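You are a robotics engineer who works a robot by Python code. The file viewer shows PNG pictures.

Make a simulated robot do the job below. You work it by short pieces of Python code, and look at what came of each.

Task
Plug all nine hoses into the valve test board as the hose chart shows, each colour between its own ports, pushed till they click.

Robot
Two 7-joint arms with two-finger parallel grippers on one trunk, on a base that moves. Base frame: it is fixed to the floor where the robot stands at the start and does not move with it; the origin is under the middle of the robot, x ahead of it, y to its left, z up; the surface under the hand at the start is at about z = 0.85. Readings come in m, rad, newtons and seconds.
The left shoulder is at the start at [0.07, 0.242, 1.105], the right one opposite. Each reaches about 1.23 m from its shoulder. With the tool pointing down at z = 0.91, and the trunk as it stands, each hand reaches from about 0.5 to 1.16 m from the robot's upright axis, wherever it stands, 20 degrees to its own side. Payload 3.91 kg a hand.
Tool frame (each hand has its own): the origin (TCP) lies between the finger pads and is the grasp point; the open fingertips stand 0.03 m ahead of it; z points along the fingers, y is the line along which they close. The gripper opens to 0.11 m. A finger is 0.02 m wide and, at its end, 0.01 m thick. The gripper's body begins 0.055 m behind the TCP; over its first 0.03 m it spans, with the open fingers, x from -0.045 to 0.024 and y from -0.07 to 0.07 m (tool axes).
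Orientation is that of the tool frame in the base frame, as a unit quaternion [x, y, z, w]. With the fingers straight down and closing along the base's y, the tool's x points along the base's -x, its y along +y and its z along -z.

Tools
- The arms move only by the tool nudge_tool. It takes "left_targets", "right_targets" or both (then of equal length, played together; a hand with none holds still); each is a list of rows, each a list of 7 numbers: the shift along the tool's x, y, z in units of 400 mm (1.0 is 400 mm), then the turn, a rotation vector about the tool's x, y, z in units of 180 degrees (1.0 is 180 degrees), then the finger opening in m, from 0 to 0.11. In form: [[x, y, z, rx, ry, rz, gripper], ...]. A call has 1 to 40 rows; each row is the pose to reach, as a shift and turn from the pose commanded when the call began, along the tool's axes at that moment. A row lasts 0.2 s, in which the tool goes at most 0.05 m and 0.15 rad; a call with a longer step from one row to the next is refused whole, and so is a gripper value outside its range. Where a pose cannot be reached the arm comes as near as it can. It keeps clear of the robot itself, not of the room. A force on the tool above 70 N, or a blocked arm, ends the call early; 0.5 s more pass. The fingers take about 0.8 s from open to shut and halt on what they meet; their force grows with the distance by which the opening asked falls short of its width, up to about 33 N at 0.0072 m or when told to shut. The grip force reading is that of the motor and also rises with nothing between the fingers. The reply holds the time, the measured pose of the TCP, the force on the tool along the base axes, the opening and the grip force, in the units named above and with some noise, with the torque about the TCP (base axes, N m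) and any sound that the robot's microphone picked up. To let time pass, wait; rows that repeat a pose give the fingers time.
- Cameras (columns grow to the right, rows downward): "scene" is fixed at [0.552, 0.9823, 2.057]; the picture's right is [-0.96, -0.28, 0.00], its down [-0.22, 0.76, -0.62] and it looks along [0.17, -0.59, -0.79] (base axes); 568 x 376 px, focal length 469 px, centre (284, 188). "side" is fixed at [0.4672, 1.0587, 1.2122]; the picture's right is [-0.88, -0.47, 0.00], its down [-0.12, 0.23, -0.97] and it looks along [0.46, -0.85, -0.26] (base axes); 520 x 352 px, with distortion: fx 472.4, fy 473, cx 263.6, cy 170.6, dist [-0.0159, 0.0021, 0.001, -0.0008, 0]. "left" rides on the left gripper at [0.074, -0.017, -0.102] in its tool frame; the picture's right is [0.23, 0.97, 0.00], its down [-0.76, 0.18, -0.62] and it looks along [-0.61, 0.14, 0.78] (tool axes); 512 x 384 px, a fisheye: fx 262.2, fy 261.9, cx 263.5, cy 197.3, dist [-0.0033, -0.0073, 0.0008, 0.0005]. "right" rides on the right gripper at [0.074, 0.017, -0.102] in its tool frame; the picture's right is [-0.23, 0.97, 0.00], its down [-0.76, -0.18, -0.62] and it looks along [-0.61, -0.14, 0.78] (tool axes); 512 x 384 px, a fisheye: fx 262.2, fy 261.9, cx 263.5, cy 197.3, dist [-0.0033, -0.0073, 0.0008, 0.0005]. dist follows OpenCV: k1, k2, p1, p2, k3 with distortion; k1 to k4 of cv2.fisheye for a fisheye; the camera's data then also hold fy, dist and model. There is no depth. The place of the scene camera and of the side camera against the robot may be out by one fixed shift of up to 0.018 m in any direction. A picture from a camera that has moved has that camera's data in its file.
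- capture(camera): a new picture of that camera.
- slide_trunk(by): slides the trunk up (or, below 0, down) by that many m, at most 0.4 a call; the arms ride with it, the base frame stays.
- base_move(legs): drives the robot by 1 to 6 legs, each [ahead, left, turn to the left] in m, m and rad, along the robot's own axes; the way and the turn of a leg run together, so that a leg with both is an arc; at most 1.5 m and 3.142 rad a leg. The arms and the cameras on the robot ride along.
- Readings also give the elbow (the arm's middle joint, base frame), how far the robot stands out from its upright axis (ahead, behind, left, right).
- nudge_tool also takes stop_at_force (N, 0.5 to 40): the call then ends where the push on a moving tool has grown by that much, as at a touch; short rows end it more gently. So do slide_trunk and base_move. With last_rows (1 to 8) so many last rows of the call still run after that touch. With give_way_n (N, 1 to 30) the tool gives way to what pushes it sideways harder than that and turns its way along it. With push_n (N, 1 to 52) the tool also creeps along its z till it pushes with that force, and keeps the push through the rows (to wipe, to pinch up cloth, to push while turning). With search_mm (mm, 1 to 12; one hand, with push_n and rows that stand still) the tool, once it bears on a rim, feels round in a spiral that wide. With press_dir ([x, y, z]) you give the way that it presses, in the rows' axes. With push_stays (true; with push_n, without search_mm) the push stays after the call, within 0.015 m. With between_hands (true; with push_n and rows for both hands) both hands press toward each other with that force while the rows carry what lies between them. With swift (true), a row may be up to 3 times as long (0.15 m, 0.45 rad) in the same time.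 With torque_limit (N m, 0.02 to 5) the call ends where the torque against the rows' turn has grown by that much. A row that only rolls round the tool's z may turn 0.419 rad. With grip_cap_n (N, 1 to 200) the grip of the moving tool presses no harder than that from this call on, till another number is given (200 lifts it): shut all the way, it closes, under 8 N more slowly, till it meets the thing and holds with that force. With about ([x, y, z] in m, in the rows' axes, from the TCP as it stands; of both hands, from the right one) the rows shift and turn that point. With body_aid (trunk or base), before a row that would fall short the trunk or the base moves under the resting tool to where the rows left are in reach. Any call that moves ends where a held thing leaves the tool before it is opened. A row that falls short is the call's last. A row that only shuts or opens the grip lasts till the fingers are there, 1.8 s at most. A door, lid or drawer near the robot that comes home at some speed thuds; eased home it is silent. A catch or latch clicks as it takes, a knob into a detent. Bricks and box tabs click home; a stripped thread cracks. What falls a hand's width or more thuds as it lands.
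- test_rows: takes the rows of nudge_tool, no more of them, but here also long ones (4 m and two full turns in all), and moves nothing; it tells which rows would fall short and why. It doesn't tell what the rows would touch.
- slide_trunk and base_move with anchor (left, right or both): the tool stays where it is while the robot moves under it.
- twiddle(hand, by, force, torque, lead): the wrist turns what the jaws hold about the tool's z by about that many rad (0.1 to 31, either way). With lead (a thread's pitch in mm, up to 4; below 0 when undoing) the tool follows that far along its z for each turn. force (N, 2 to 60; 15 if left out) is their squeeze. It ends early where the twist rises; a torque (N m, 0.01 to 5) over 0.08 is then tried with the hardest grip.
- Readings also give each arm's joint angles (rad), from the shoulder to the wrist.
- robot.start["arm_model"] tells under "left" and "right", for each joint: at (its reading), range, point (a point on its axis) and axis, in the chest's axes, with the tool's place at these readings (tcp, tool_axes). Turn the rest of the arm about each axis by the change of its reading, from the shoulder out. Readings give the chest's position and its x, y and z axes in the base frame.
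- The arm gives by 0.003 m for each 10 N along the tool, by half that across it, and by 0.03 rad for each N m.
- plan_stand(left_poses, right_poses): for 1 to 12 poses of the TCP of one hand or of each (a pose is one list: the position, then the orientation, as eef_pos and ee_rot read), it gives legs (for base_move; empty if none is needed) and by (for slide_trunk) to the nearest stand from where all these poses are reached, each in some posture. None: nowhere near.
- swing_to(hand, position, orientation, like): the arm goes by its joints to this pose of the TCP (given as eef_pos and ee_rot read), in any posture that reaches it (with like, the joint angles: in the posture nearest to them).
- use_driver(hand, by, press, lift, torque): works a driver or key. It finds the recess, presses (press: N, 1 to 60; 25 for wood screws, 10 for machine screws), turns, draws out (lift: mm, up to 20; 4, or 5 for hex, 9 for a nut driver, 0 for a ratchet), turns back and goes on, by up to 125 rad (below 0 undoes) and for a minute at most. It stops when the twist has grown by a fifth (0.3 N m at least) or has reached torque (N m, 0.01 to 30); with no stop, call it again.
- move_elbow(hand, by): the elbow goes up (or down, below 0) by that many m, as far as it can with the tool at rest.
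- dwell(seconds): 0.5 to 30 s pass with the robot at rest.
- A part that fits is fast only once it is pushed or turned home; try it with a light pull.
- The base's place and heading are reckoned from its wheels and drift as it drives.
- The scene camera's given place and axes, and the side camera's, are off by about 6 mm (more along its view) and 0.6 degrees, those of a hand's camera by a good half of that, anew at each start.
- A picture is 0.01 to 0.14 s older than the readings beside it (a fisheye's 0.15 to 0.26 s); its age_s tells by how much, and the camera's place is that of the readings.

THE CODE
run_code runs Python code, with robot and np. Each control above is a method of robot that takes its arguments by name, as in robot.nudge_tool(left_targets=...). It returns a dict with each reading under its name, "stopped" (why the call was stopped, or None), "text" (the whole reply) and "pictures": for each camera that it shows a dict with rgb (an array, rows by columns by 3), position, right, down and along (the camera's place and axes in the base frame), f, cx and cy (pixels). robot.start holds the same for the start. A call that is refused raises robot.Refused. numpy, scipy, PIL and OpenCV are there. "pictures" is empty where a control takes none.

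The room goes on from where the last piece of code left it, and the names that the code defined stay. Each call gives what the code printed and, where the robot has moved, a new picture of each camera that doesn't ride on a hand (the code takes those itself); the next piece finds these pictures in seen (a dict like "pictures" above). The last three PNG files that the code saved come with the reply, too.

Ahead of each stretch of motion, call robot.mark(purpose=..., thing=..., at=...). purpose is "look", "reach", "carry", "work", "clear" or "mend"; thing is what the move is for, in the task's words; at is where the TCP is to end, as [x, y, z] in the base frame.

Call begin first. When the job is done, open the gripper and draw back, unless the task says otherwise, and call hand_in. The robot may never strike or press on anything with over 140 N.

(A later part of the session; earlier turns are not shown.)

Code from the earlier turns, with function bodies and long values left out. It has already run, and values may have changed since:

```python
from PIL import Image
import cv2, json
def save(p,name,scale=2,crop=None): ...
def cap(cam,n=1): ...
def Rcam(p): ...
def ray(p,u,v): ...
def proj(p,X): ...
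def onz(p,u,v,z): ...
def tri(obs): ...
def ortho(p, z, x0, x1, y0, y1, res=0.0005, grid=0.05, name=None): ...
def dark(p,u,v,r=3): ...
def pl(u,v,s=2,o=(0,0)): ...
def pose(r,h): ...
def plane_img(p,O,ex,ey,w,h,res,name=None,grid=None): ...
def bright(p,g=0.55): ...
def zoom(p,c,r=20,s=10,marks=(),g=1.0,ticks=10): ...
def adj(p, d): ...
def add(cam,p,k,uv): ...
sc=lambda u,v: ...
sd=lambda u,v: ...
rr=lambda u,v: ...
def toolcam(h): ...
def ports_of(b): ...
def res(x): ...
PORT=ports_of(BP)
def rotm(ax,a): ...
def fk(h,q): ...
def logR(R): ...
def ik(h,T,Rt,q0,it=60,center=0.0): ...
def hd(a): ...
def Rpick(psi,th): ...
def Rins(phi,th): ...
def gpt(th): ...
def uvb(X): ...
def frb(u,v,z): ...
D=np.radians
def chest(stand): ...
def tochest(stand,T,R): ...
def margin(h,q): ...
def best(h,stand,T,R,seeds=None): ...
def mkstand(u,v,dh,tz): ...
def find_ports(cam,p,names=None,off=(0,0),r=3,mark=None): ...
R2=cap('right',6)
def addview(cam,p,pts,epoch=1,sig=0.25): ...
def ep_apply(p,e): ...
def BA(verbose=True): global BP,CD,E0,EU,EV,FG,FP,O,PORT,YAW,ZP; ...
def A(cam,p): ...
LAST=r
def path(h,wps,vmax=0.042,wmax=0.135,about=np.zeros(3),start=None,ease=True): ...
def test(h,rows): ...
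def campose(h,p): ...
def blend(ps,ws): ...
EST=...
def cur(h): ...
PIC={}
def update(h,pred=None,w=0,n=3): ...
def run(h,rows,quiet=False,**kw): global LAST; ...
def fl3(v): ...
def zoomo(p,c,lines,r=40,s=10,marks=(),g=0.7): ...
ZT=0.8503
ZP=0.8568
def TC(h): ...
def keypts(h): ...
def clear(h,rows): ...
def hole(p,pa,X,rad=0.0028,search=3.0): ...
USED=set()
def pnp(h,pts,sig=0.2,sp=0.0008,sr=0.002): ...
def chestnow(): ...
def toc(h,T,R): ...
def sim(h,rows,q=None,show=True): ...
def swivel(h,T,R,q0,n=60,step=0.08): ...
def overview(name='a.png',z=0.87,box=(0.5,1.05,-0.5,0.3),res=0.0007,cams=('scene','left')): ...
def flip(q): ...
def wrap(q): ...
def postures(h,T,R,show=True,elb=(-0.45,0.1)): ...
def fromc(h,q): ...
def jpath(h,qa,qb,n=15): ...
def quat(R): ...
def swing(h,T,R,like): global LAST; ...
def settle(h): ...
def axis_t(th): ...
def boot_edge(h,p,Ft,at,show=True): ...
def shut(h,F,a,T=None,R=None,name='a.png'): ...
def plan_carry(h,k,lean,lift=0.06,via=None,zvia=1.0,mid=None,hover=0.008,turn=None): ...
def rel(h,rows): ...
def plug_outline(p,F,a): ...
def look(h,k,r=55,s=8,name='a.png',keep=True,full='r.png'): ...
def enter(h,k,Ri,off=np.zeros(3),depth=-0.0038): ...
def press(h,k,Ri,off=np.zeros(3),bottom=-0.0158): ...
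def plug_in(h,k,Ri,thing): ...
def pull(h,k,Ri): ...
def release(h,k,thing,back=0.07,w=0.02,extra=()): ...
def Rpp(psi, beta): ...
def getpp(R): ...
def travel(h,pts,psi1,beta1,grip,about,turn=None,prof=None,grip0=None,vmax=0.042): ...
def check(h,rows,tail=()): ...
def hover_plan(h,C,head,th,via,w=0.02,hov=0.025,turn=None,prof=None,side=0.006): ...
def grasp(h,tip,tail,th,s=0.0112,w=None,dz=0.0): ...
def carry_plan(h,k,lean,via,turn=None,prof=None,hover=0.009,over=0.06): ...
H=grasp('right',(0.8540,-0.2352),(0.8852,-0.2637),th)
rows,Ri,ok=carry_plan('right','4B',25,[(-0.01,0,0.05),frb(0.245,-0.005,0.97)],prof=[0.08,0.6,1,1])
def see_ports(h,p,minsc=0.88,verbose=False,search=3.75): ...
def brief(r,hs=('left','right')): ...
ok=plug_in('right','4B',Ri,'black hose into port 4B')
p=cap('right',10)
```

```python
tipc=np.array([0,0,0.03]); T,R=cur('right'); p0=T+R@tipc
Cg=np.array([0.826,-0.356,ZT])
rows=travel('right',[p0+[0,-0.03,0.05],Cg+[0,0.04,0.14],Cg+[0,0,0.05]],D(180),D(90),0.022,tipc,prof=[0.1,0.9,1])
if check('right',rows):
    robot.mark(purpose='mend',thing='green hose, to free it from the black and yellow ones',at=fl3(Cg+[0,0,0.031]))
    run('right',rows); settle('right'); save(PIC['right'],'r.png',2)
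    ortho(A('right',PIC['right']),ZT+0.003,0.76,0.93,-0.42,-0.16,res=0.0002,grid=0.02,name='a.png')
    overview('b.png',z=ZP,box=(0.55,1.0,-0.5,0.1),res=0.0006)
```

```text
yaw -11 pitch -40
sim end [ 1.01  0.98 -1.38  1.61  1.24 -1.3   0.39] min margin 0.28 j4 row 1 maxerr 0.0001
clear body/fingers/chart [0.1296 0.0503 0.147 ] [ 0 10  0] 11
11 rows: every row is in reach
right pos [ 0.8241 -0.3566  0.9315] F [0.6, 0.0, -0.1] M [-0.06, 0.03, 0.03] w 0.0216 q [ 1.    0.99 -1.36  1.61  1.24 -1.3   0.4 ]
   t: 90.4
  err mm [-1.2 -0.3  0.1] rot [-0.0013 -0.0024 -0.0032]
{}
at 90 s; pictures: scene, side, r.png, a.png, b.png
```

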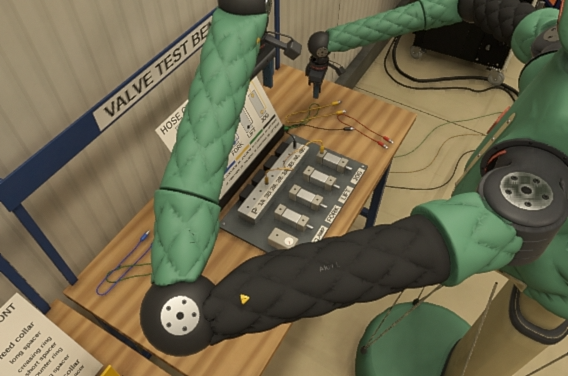

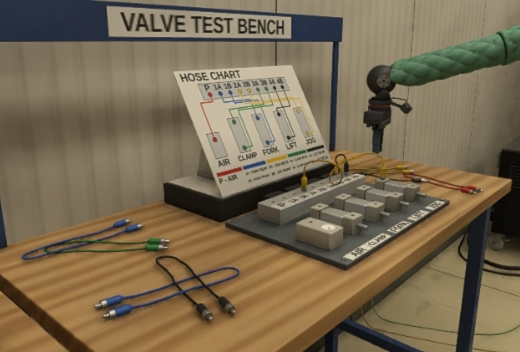

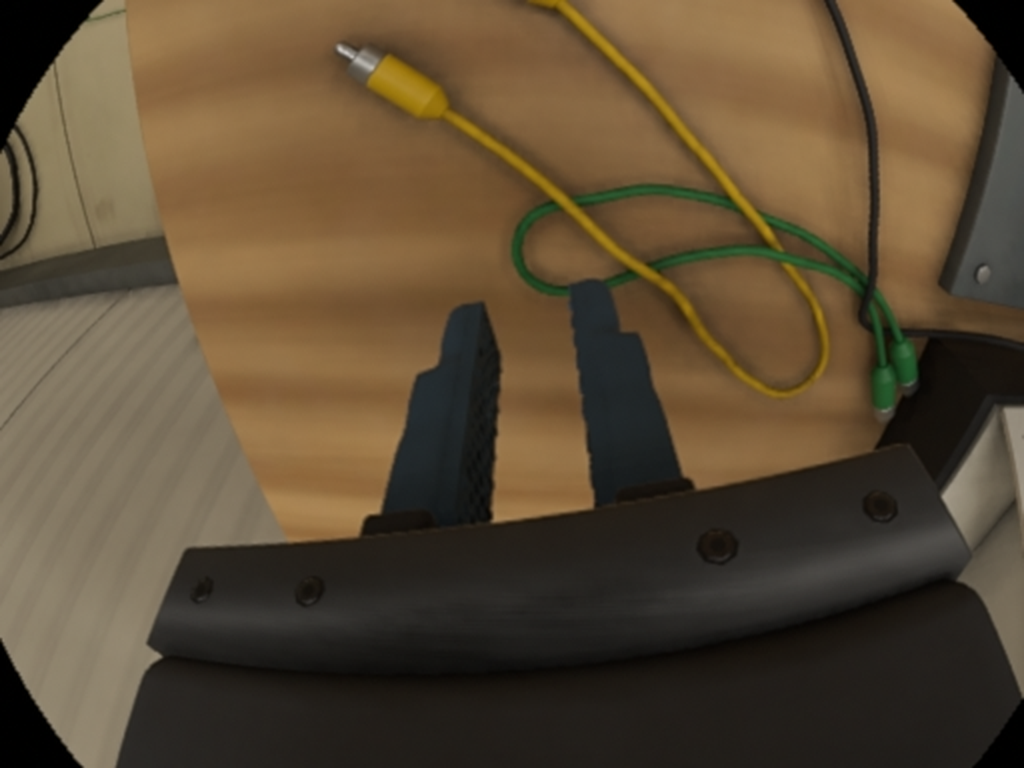

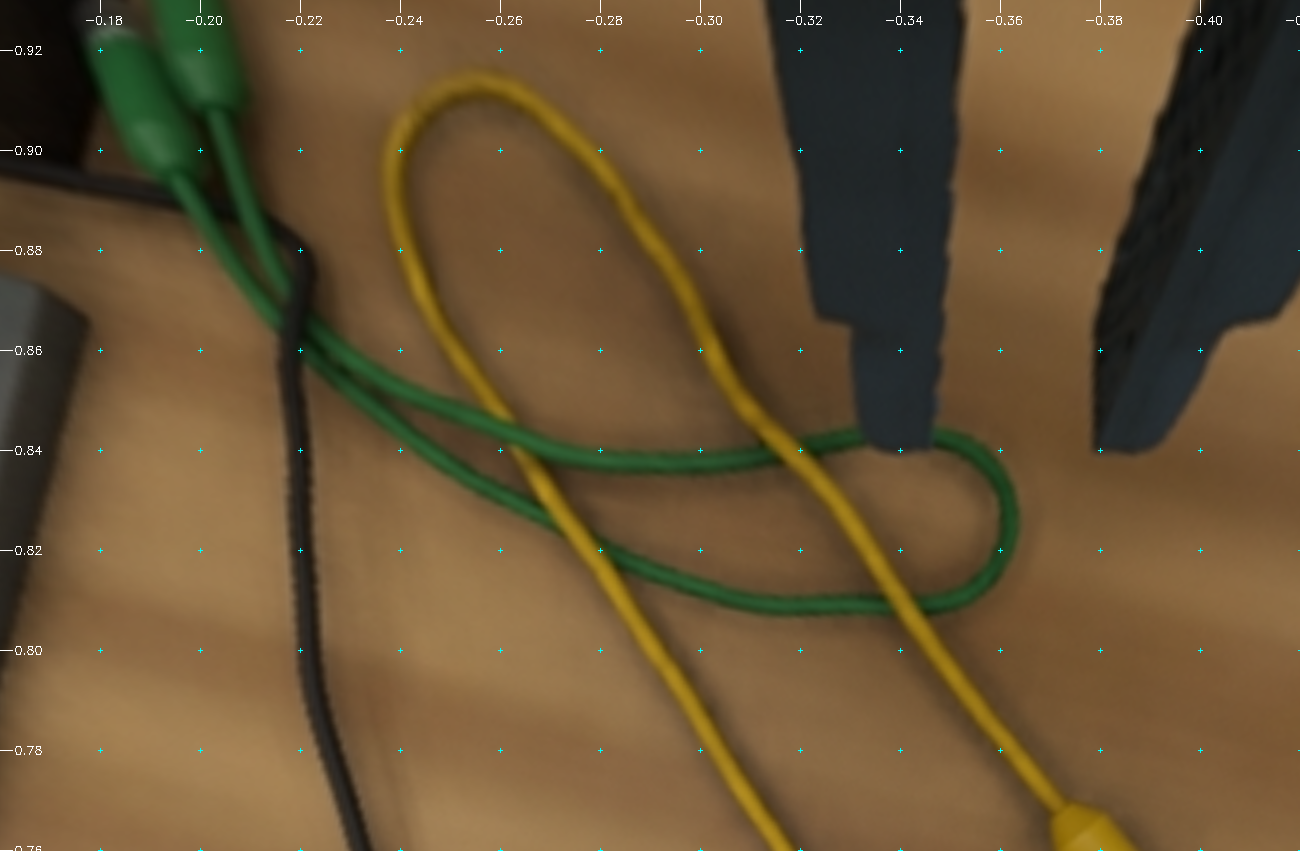

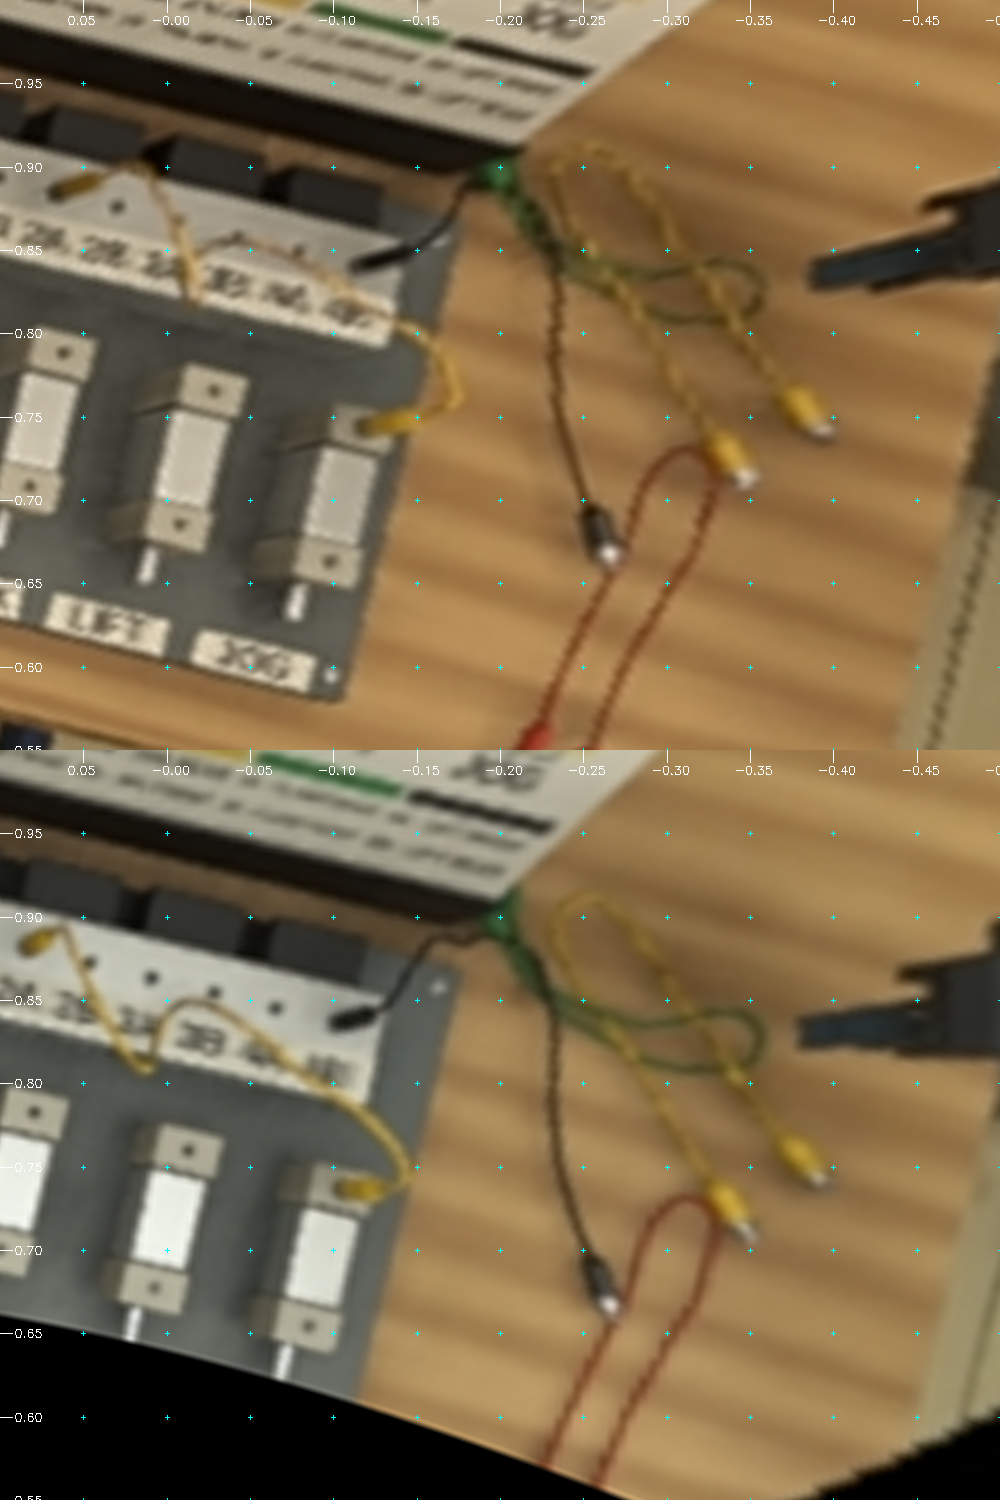

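```python
Rv=Rpick(D(180),D(90)); Cg=np.array([0.826,-0.3615,ZT+0.0006])
rows=path('right',[(Cg+[0,0,0.012],Rv,0.013),(Cg,Rv,0.013)],about=tipc,vmax=0.012)
run('right',rows)
T,R=cur('right'); print((T+R@tipc))
run('right',[(T,R,0.0)])
if LAST['right_gripper_width']>0.001:
    rows=path('right',[(Cg+[-0.03,-0.04,0.012],Rv,0),(Cg+[-0.04,-0.075,0.06],Rv,0)],about=tipc,vmax=0.015)
    run('right',rows)
save(PIC['right'],'r.png',2); overview('b.png',z=ZP,box=(0.55,1.0,-0.55,0.05),res=0.0006)
```

```text
right pos [ 0.8264 -0.3636  0.8847] F [-0.4, 0.2, 0.5] M [-0.03, 0.03, -0.02] w 0.013 q [ 0.95  0.96 -1.37  1.54  1.21 -1.25  0.37]
   t: 92.7
  err mm [ 0.8 -2.7  2.7] rot [-0.005   0.0001 -0.0027]
[ 0.8268 -0.3644  0.8536]
right pos [ 0.8258 -0.3636  0.8831] F [0.4, -0.5, -0.9] M [0.01, 0.05, 0.02] w 0.0 q [ 0.95  0.96 -1.37  1.54  1.21 -1.25  0.37]
   t: 93.3
  err mm [-0.5 -0.2 -0.7] rot [ 0.0015  0.0004 -0.    ]
at 93 s; pictures: scene, side, r.png, b.png
```

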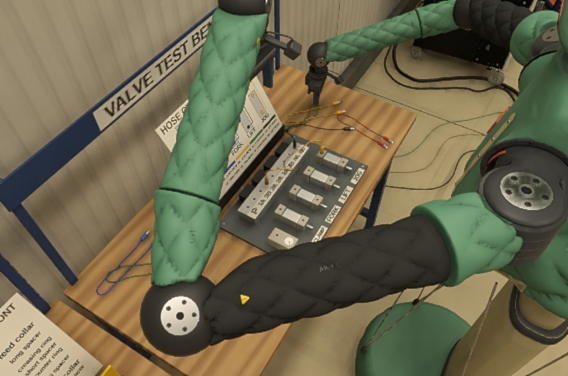

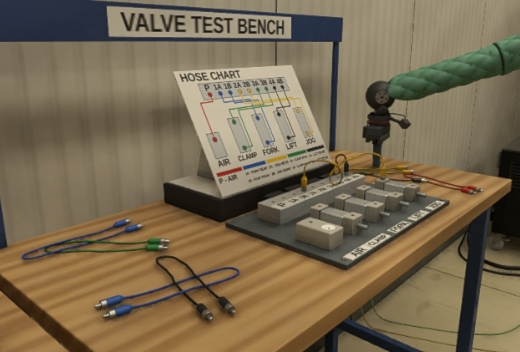

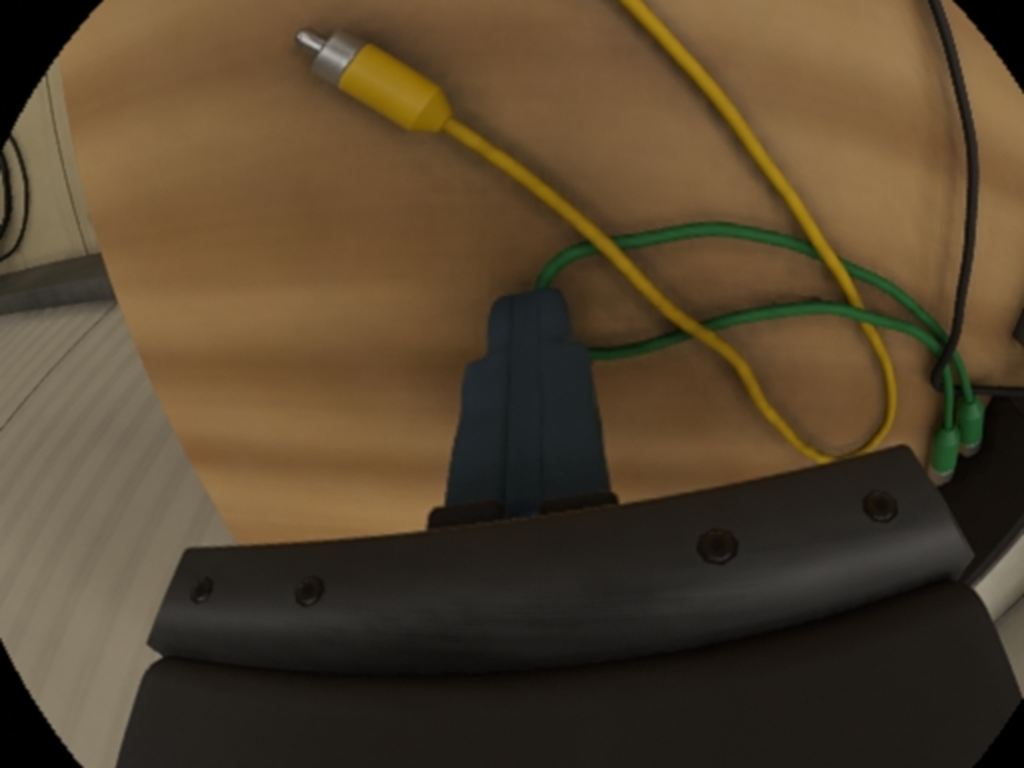

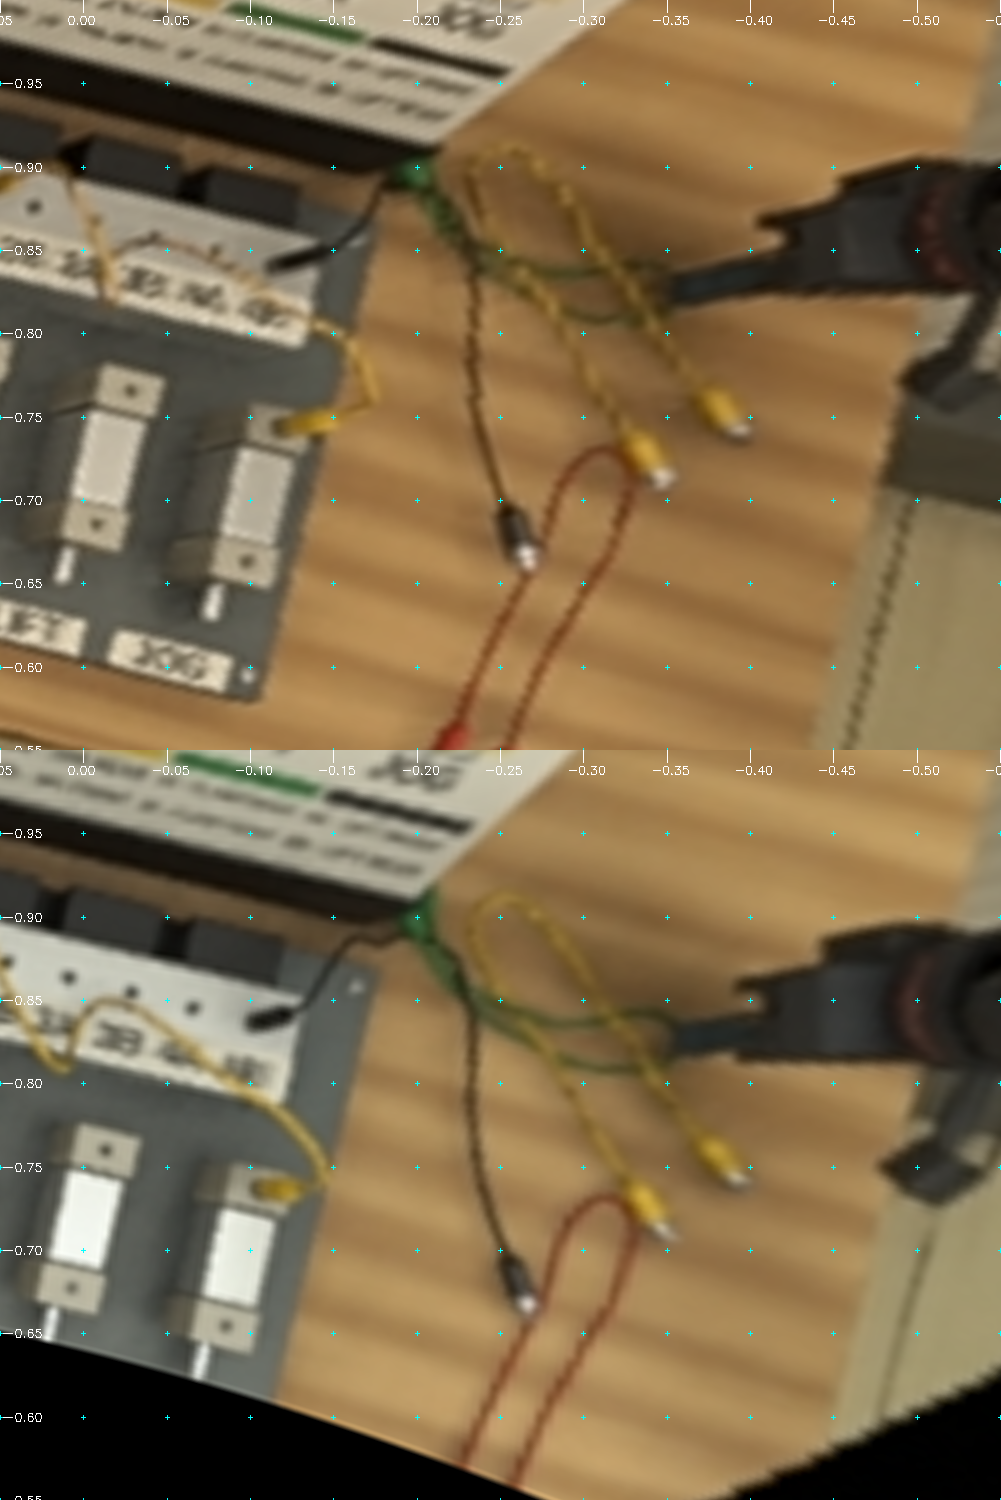

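```python
T,R=cur('right'); T=T+[0,0.002,0]
rows=[(T,Rv,0.013),(T,Rv,0.013)]+[(T-[0,0,0.0007*i],Rv,0.013) for i in range(1,11)]
run('right',rows,stop_at_force=2.5)
T,R=cur('right'); print((T+R@tipc))
run('right',[(T,R,0.0)])
if LAST['right_gripper_width']>0.001:
    rows=path('right',[(Cg+[-0.03,-0.04,0.012],Rv,0),(Cg+[-0.04,-0.075,0.06],Rv,0)],about=tipc,vmax=0.015)
    run('right',rows)
save(PIC['right'],'r.png',2); overview('b.png',z=ZP,box=(0.55,1.0,-0.55,0.05),res=0.0006)
```

```text
right pos [ 0.8259 -0.3633  0.8831] F [0.5, -0.1, 0.3] M [0.04, 0.03, 0.03] w 0.0129 q [ 0.95  0.96 -1.37  1.54  1.22 -1.25  0.37]
   t: 94.2 ; stopped in row 2 (right hand): the force on the tool changed by as much as was asked; the commanded pose now lies on the row's line, as far along as the tool got
  err mm [-0.4 -2.   6.8] rot [-0.0012  0.0047 -0.0071]
[ 0.8261 -0.3643  0.8532]
right pos [ 0.827  -0.3644  0.8841] F [0.3, -0.4, -0.6] M [0.02, 0.01, -0.01] w 0.0 q [ 0.95  0.95 -1.37  1.54  1.22 -1.25  0.37]
   t: 94.9
  err mm [ 0.9 -0.2  0.5] rot [ 0.0007 -0.0001  0.    ]
at 95 s; pictures: scene, side, r.png, b.png
```

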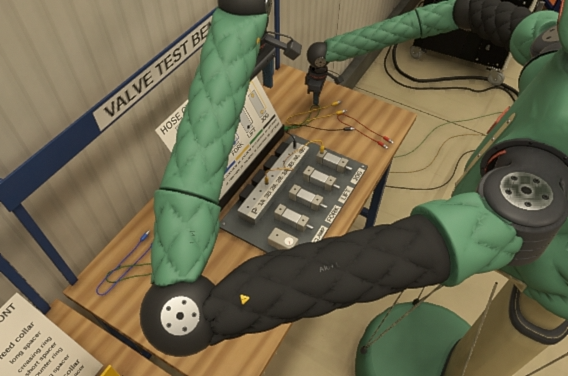

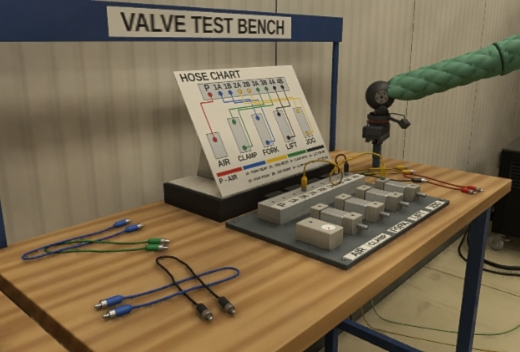

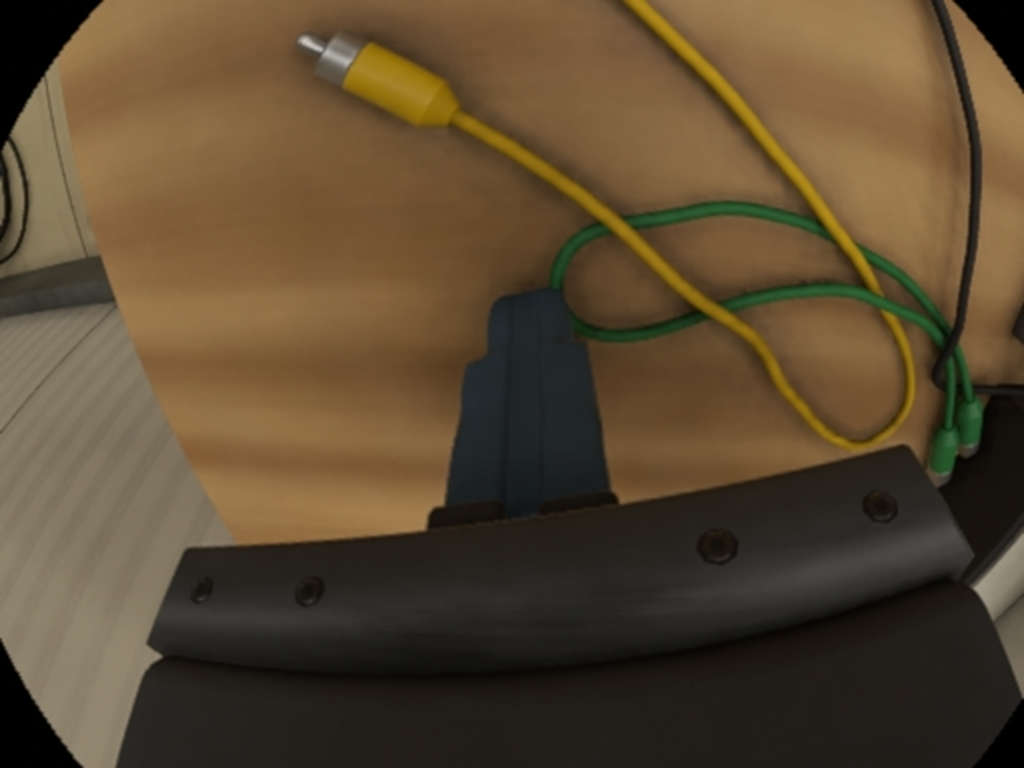

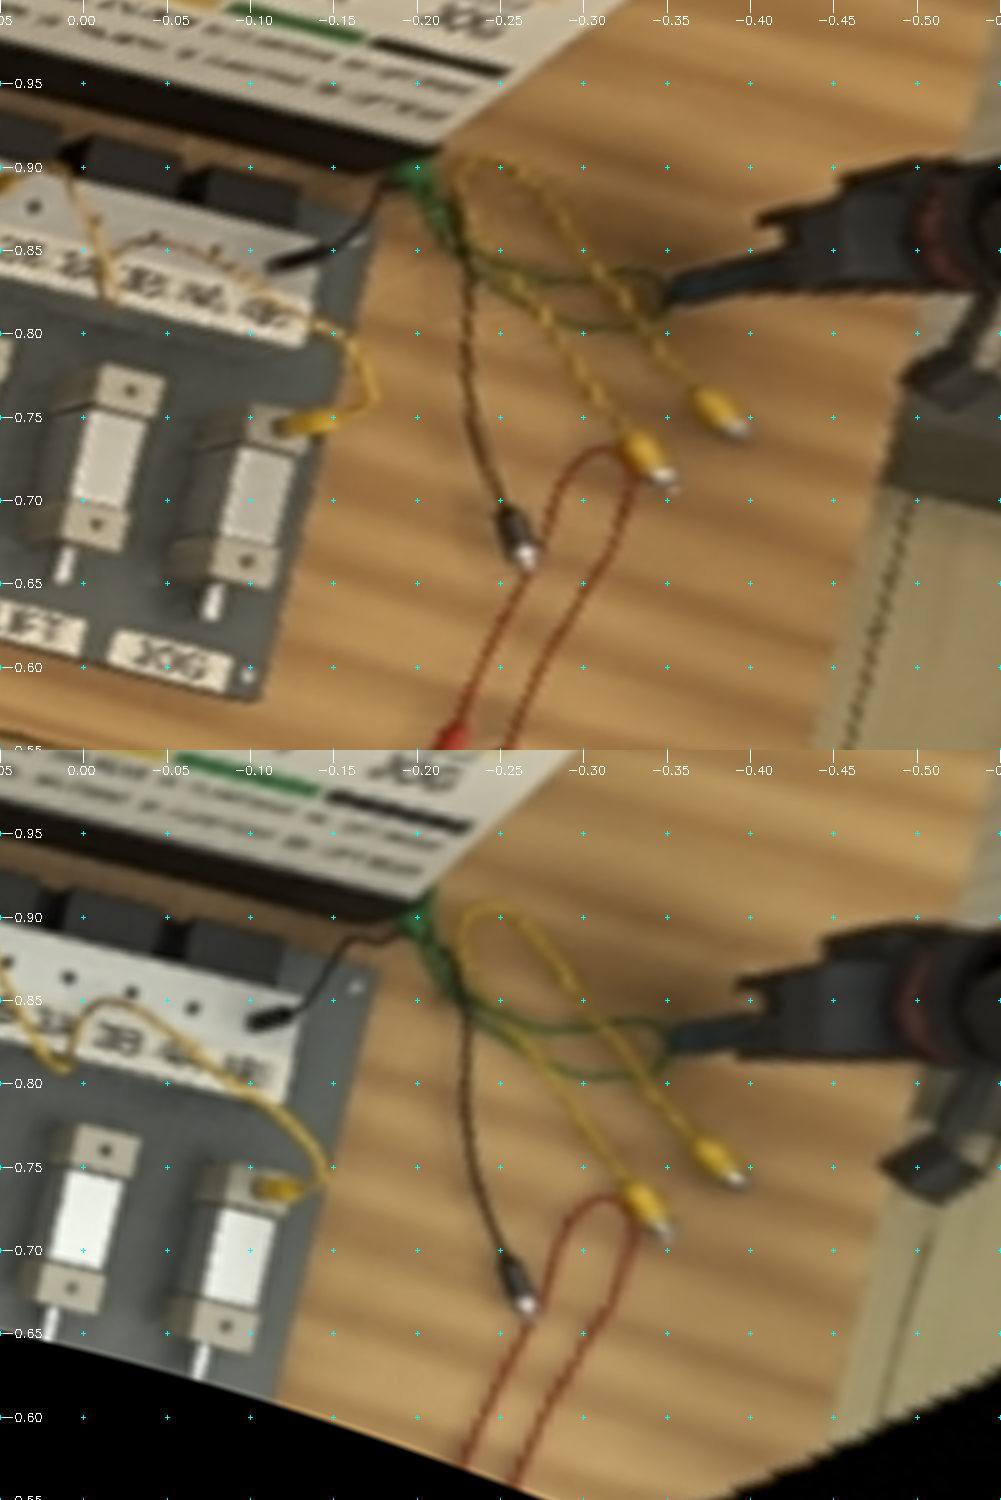

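```python
im=ortho(A('right',PIC['right']),ZT+0.002,0.78,0.87,-0.39,-0.29,res=0.000125,grid=0.01)
T,R=cur('right'); 
def draw_foot(im,x1,y1,res,T,R,w,col=(255,0,255)):
    for s in (1,-1):
        P=np.array([T+R@[x,s*y,0.03] for x,y in ((-.0095,w/2+.0012),(.0095,w/2+.0012),(.0095,w/2+.0112),(-.0095,w/2+.0112))])
        cv2.polylines(im,[np.round(np.c_[(y1-P[:,1])/res,(x1-P[:,0])/res]).astype(np.int32)],True,col,1)
draw_foot(im,0.87,-0.29,0.000125,T,R,0.0); Image.fromarray(im).save('a.png')
```

```text
at 95 s; pictures: a.png
```

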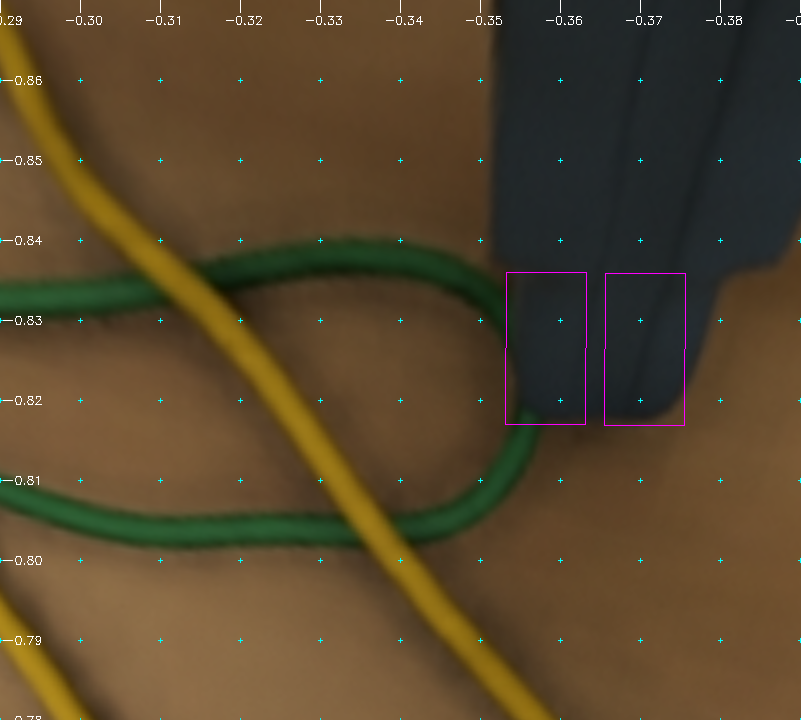

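```python
Cg=np.array([0.8215,-0.3552,ZT]); p0=T+R@tipc
rows=path('right',[(p0+[0,0,0.010],Rv,0.0),(Cg+[0,0,0.014],Rv,0.016)],about=tipc,vmax=0.008)+[(Cg+[0,0,0.012]-Rv@tipc,Rv,0.016)]
run('right',rows)
im=ortho(A('right',PIC['right']),ZT+0.002,0.78,0.87,-0.39,-0.29,res=0.000125,grid=0.01); T,R=cur('right'); draw_foot(im,0.87,-0.29,0.000125,T,R,0.016); Image.fromarray(im).save('a.png')
```

```text
right pos [ 0.8221 -0.3544  0.8931] F [-0.5, -0.4, -0.2] M [0.04, -0.02, -0.01] w 0.0164 q [ 0.95  0.96 -1.36  1.57  1.21 -1.25  0.38]
   t: 96.3
  err mm [0.9 0.8 0.1] rot [-0.001  -0.006   0.0046]
at 96 s; pictures: scene, side, a.png
```

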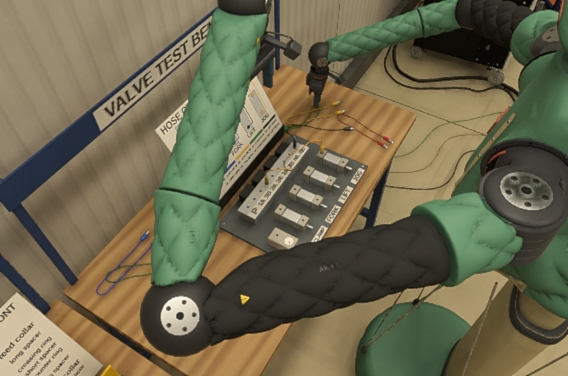

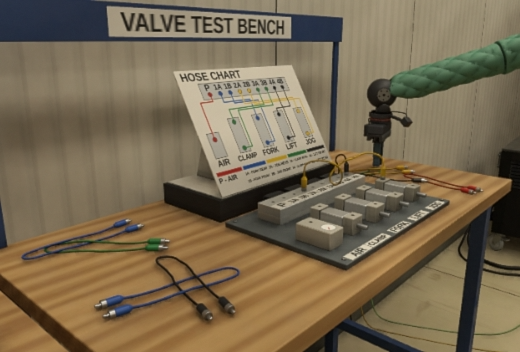

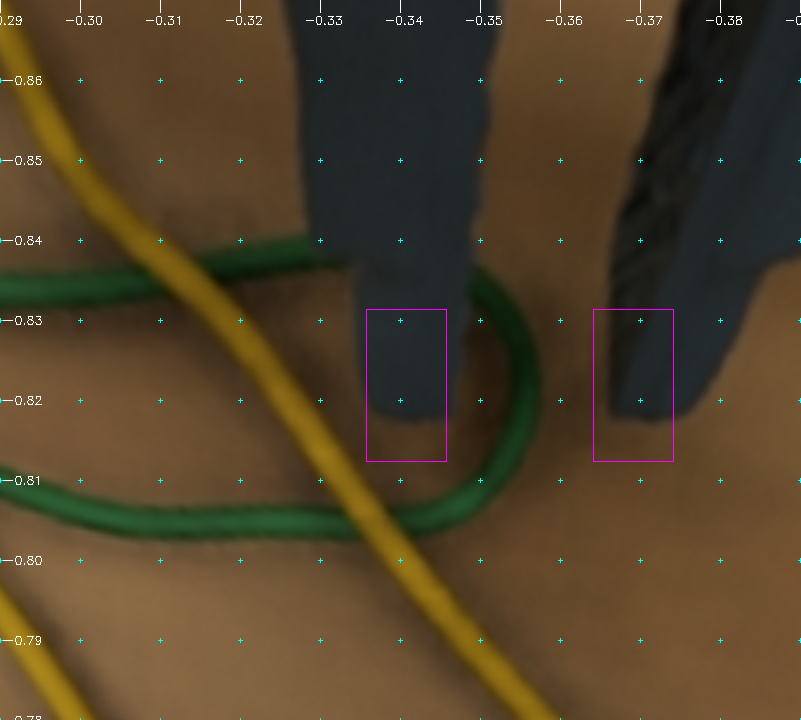

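```python
rows=[(Cg+[0,0,z]-Rv@tipc,Rv,0.016) for z in (0.008,0.005,0.003,0.002,0.001,0,-0.001,-0.002,-0.003)]
run('right',rows,stop_at_force=2.5)
T,R=cur('right'); print((T+R@tipc))
if (T+R@tipc)[2]<ZT+0.002:
    run('right',[(T,R,0.0)])
    if LAST['right_gripper_width']>0.001:
        rows=path('right',[(Cg+[-0.03,-0.04,0.012],Rv,0),(Cg+[-0.04,-0.08,0.06],Rv,0)],about=tipc,vmax=0.015)
        run('right',rows)
save(PIC['right'],'r.png',2); overview('b.png',z=ZP,box=(0.55,1.0,-0.55,0.05),res=0.0006)
```

```text
right pos [ 0.8214 -0.3545  0.8808] F [-0.1, -0.7, -0.6] M [0.0, -0.02, 0.0] w 0.0164 q [ 0.94  0.96 -1.36  1.56  1.2  -1.24  0.38]
   t: 98.9 ; stopped in row 9 (right hand): the force on the tool changed by as much as was asked; the commanded pose now lies on the row's line, as far along as the tool got
  err mm [-0.1  0.5  3. ] rot [-0.0022 -0.0052  0.005 ]
[ 0.8215 -0.3548  0.8503]
right pos [ 0.8214 -0.3544  0.8811] F [-0.6, 0.3, -0.1] M [0.04, 0.02, -0.03] w 0.0027 q [ 0.94  0.96 -1.36  1.56  1.2  -1.24  0.38]
   t: 99.5
  err mm [-0.1  0.   0.3] rot [ 0.0016  0.0014 -0.    ]
right pos [ 0.7805 -0.4353  0.9398] F [0.6, 0.7, -0.6] M [-0.01, 0.0, 0.01] w 0.0026 q [ 0.95  1.1  -1.31  1.6   1.28 -1.28  0.27]
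   t: 102.2
  err mm [-0.3 -0.3 -1.2] rot [ 0.      0.0054 -0.0036]
at 104 s; pictures: scene, side, r.png, b.png
```

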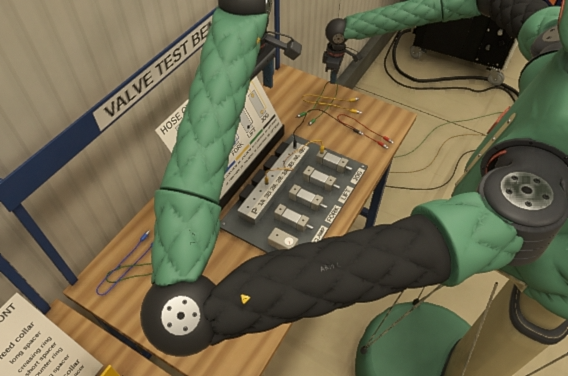

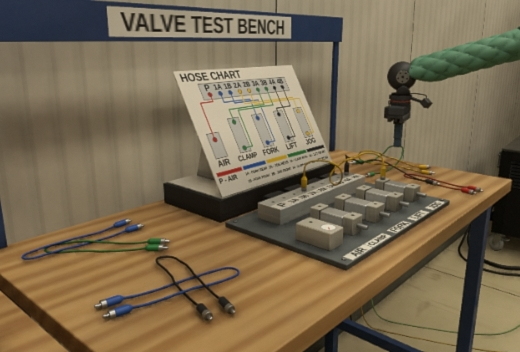

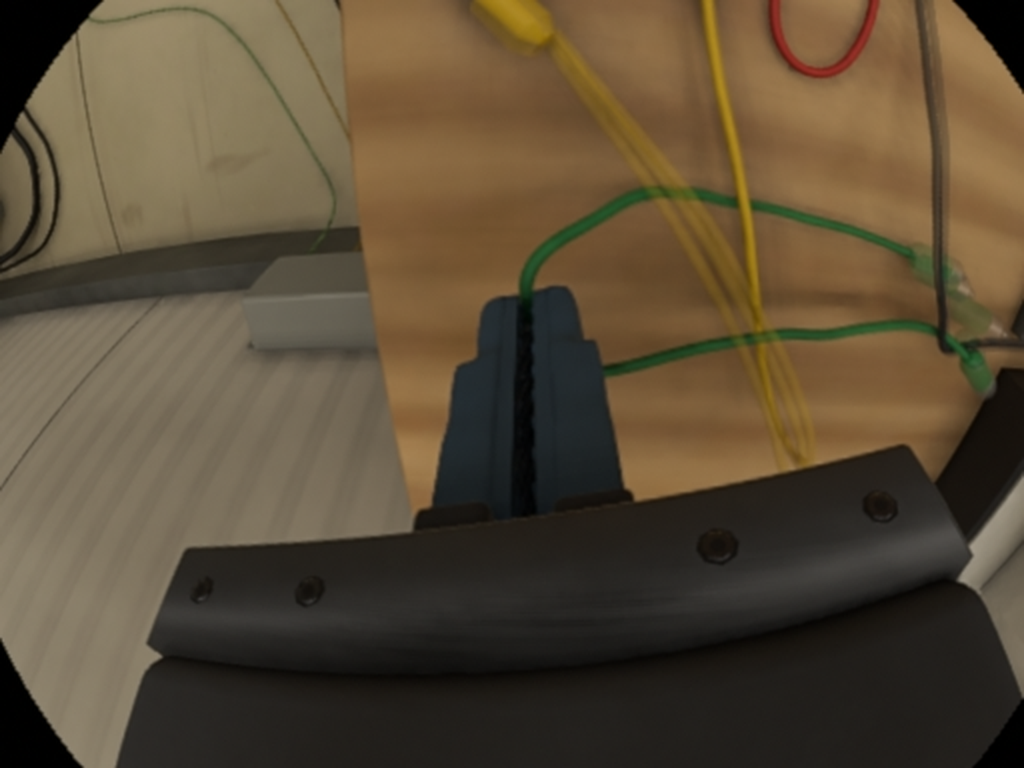

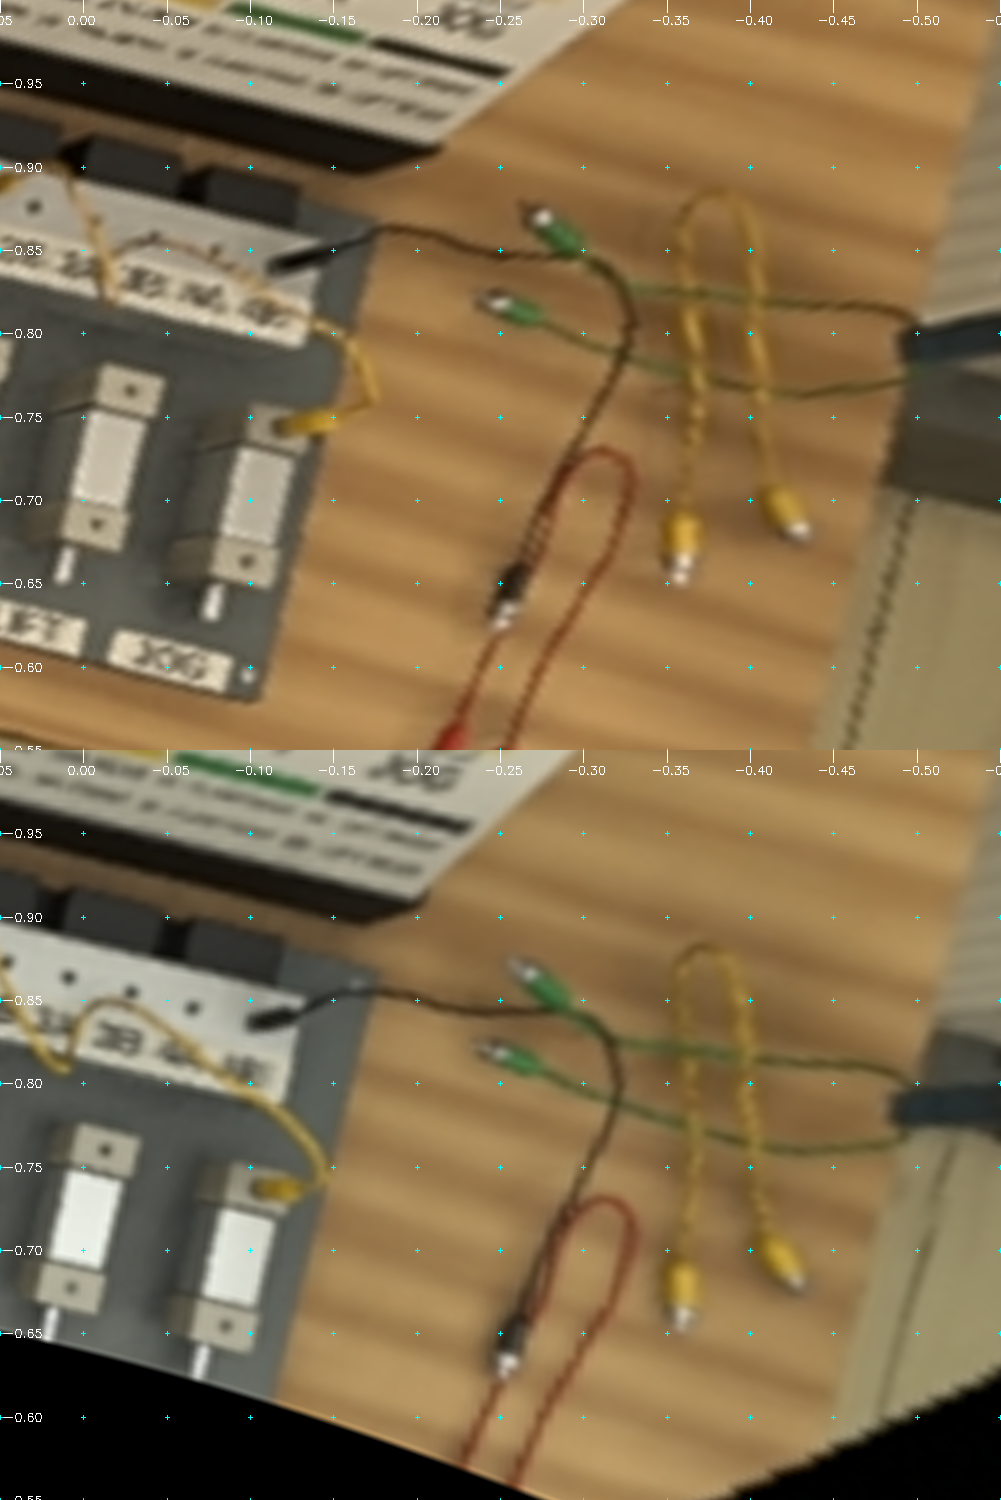

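```python
T,R=cur('right'); p0=T+R@tipc
rows=path('right',[(p0+[0.0,-0.03,0.03],Rv,0),(p0+[0.0,-0.04,0.08],Rv,0)],about=tipc,vmax=0.015)
run('right',rows)
overview('b.png',z=ZP,box=(0.55,1.0,-0.6,0.0),res=0.0006); save(cap('right',3),'r.png',2); save(cap('side',4),'s.png',6,(320,100,490,210))
```

```text
right pos [ 0.78   -0.4756  1.0186] F [-0.5, 0.8, 0.0] M [0.0, 0.01, -0.01] w 0.0026 q [ 1.02  1.16 -1.27  1.62  1.34 -1.37  0.21]
   t: 106.1
  err mm [-0.7 -0.4 -1.8] rot [ 0.0001  0.0058 -0.004 ]
at 111 s; pictures: scene, side, b.png, r.png, s.png
```

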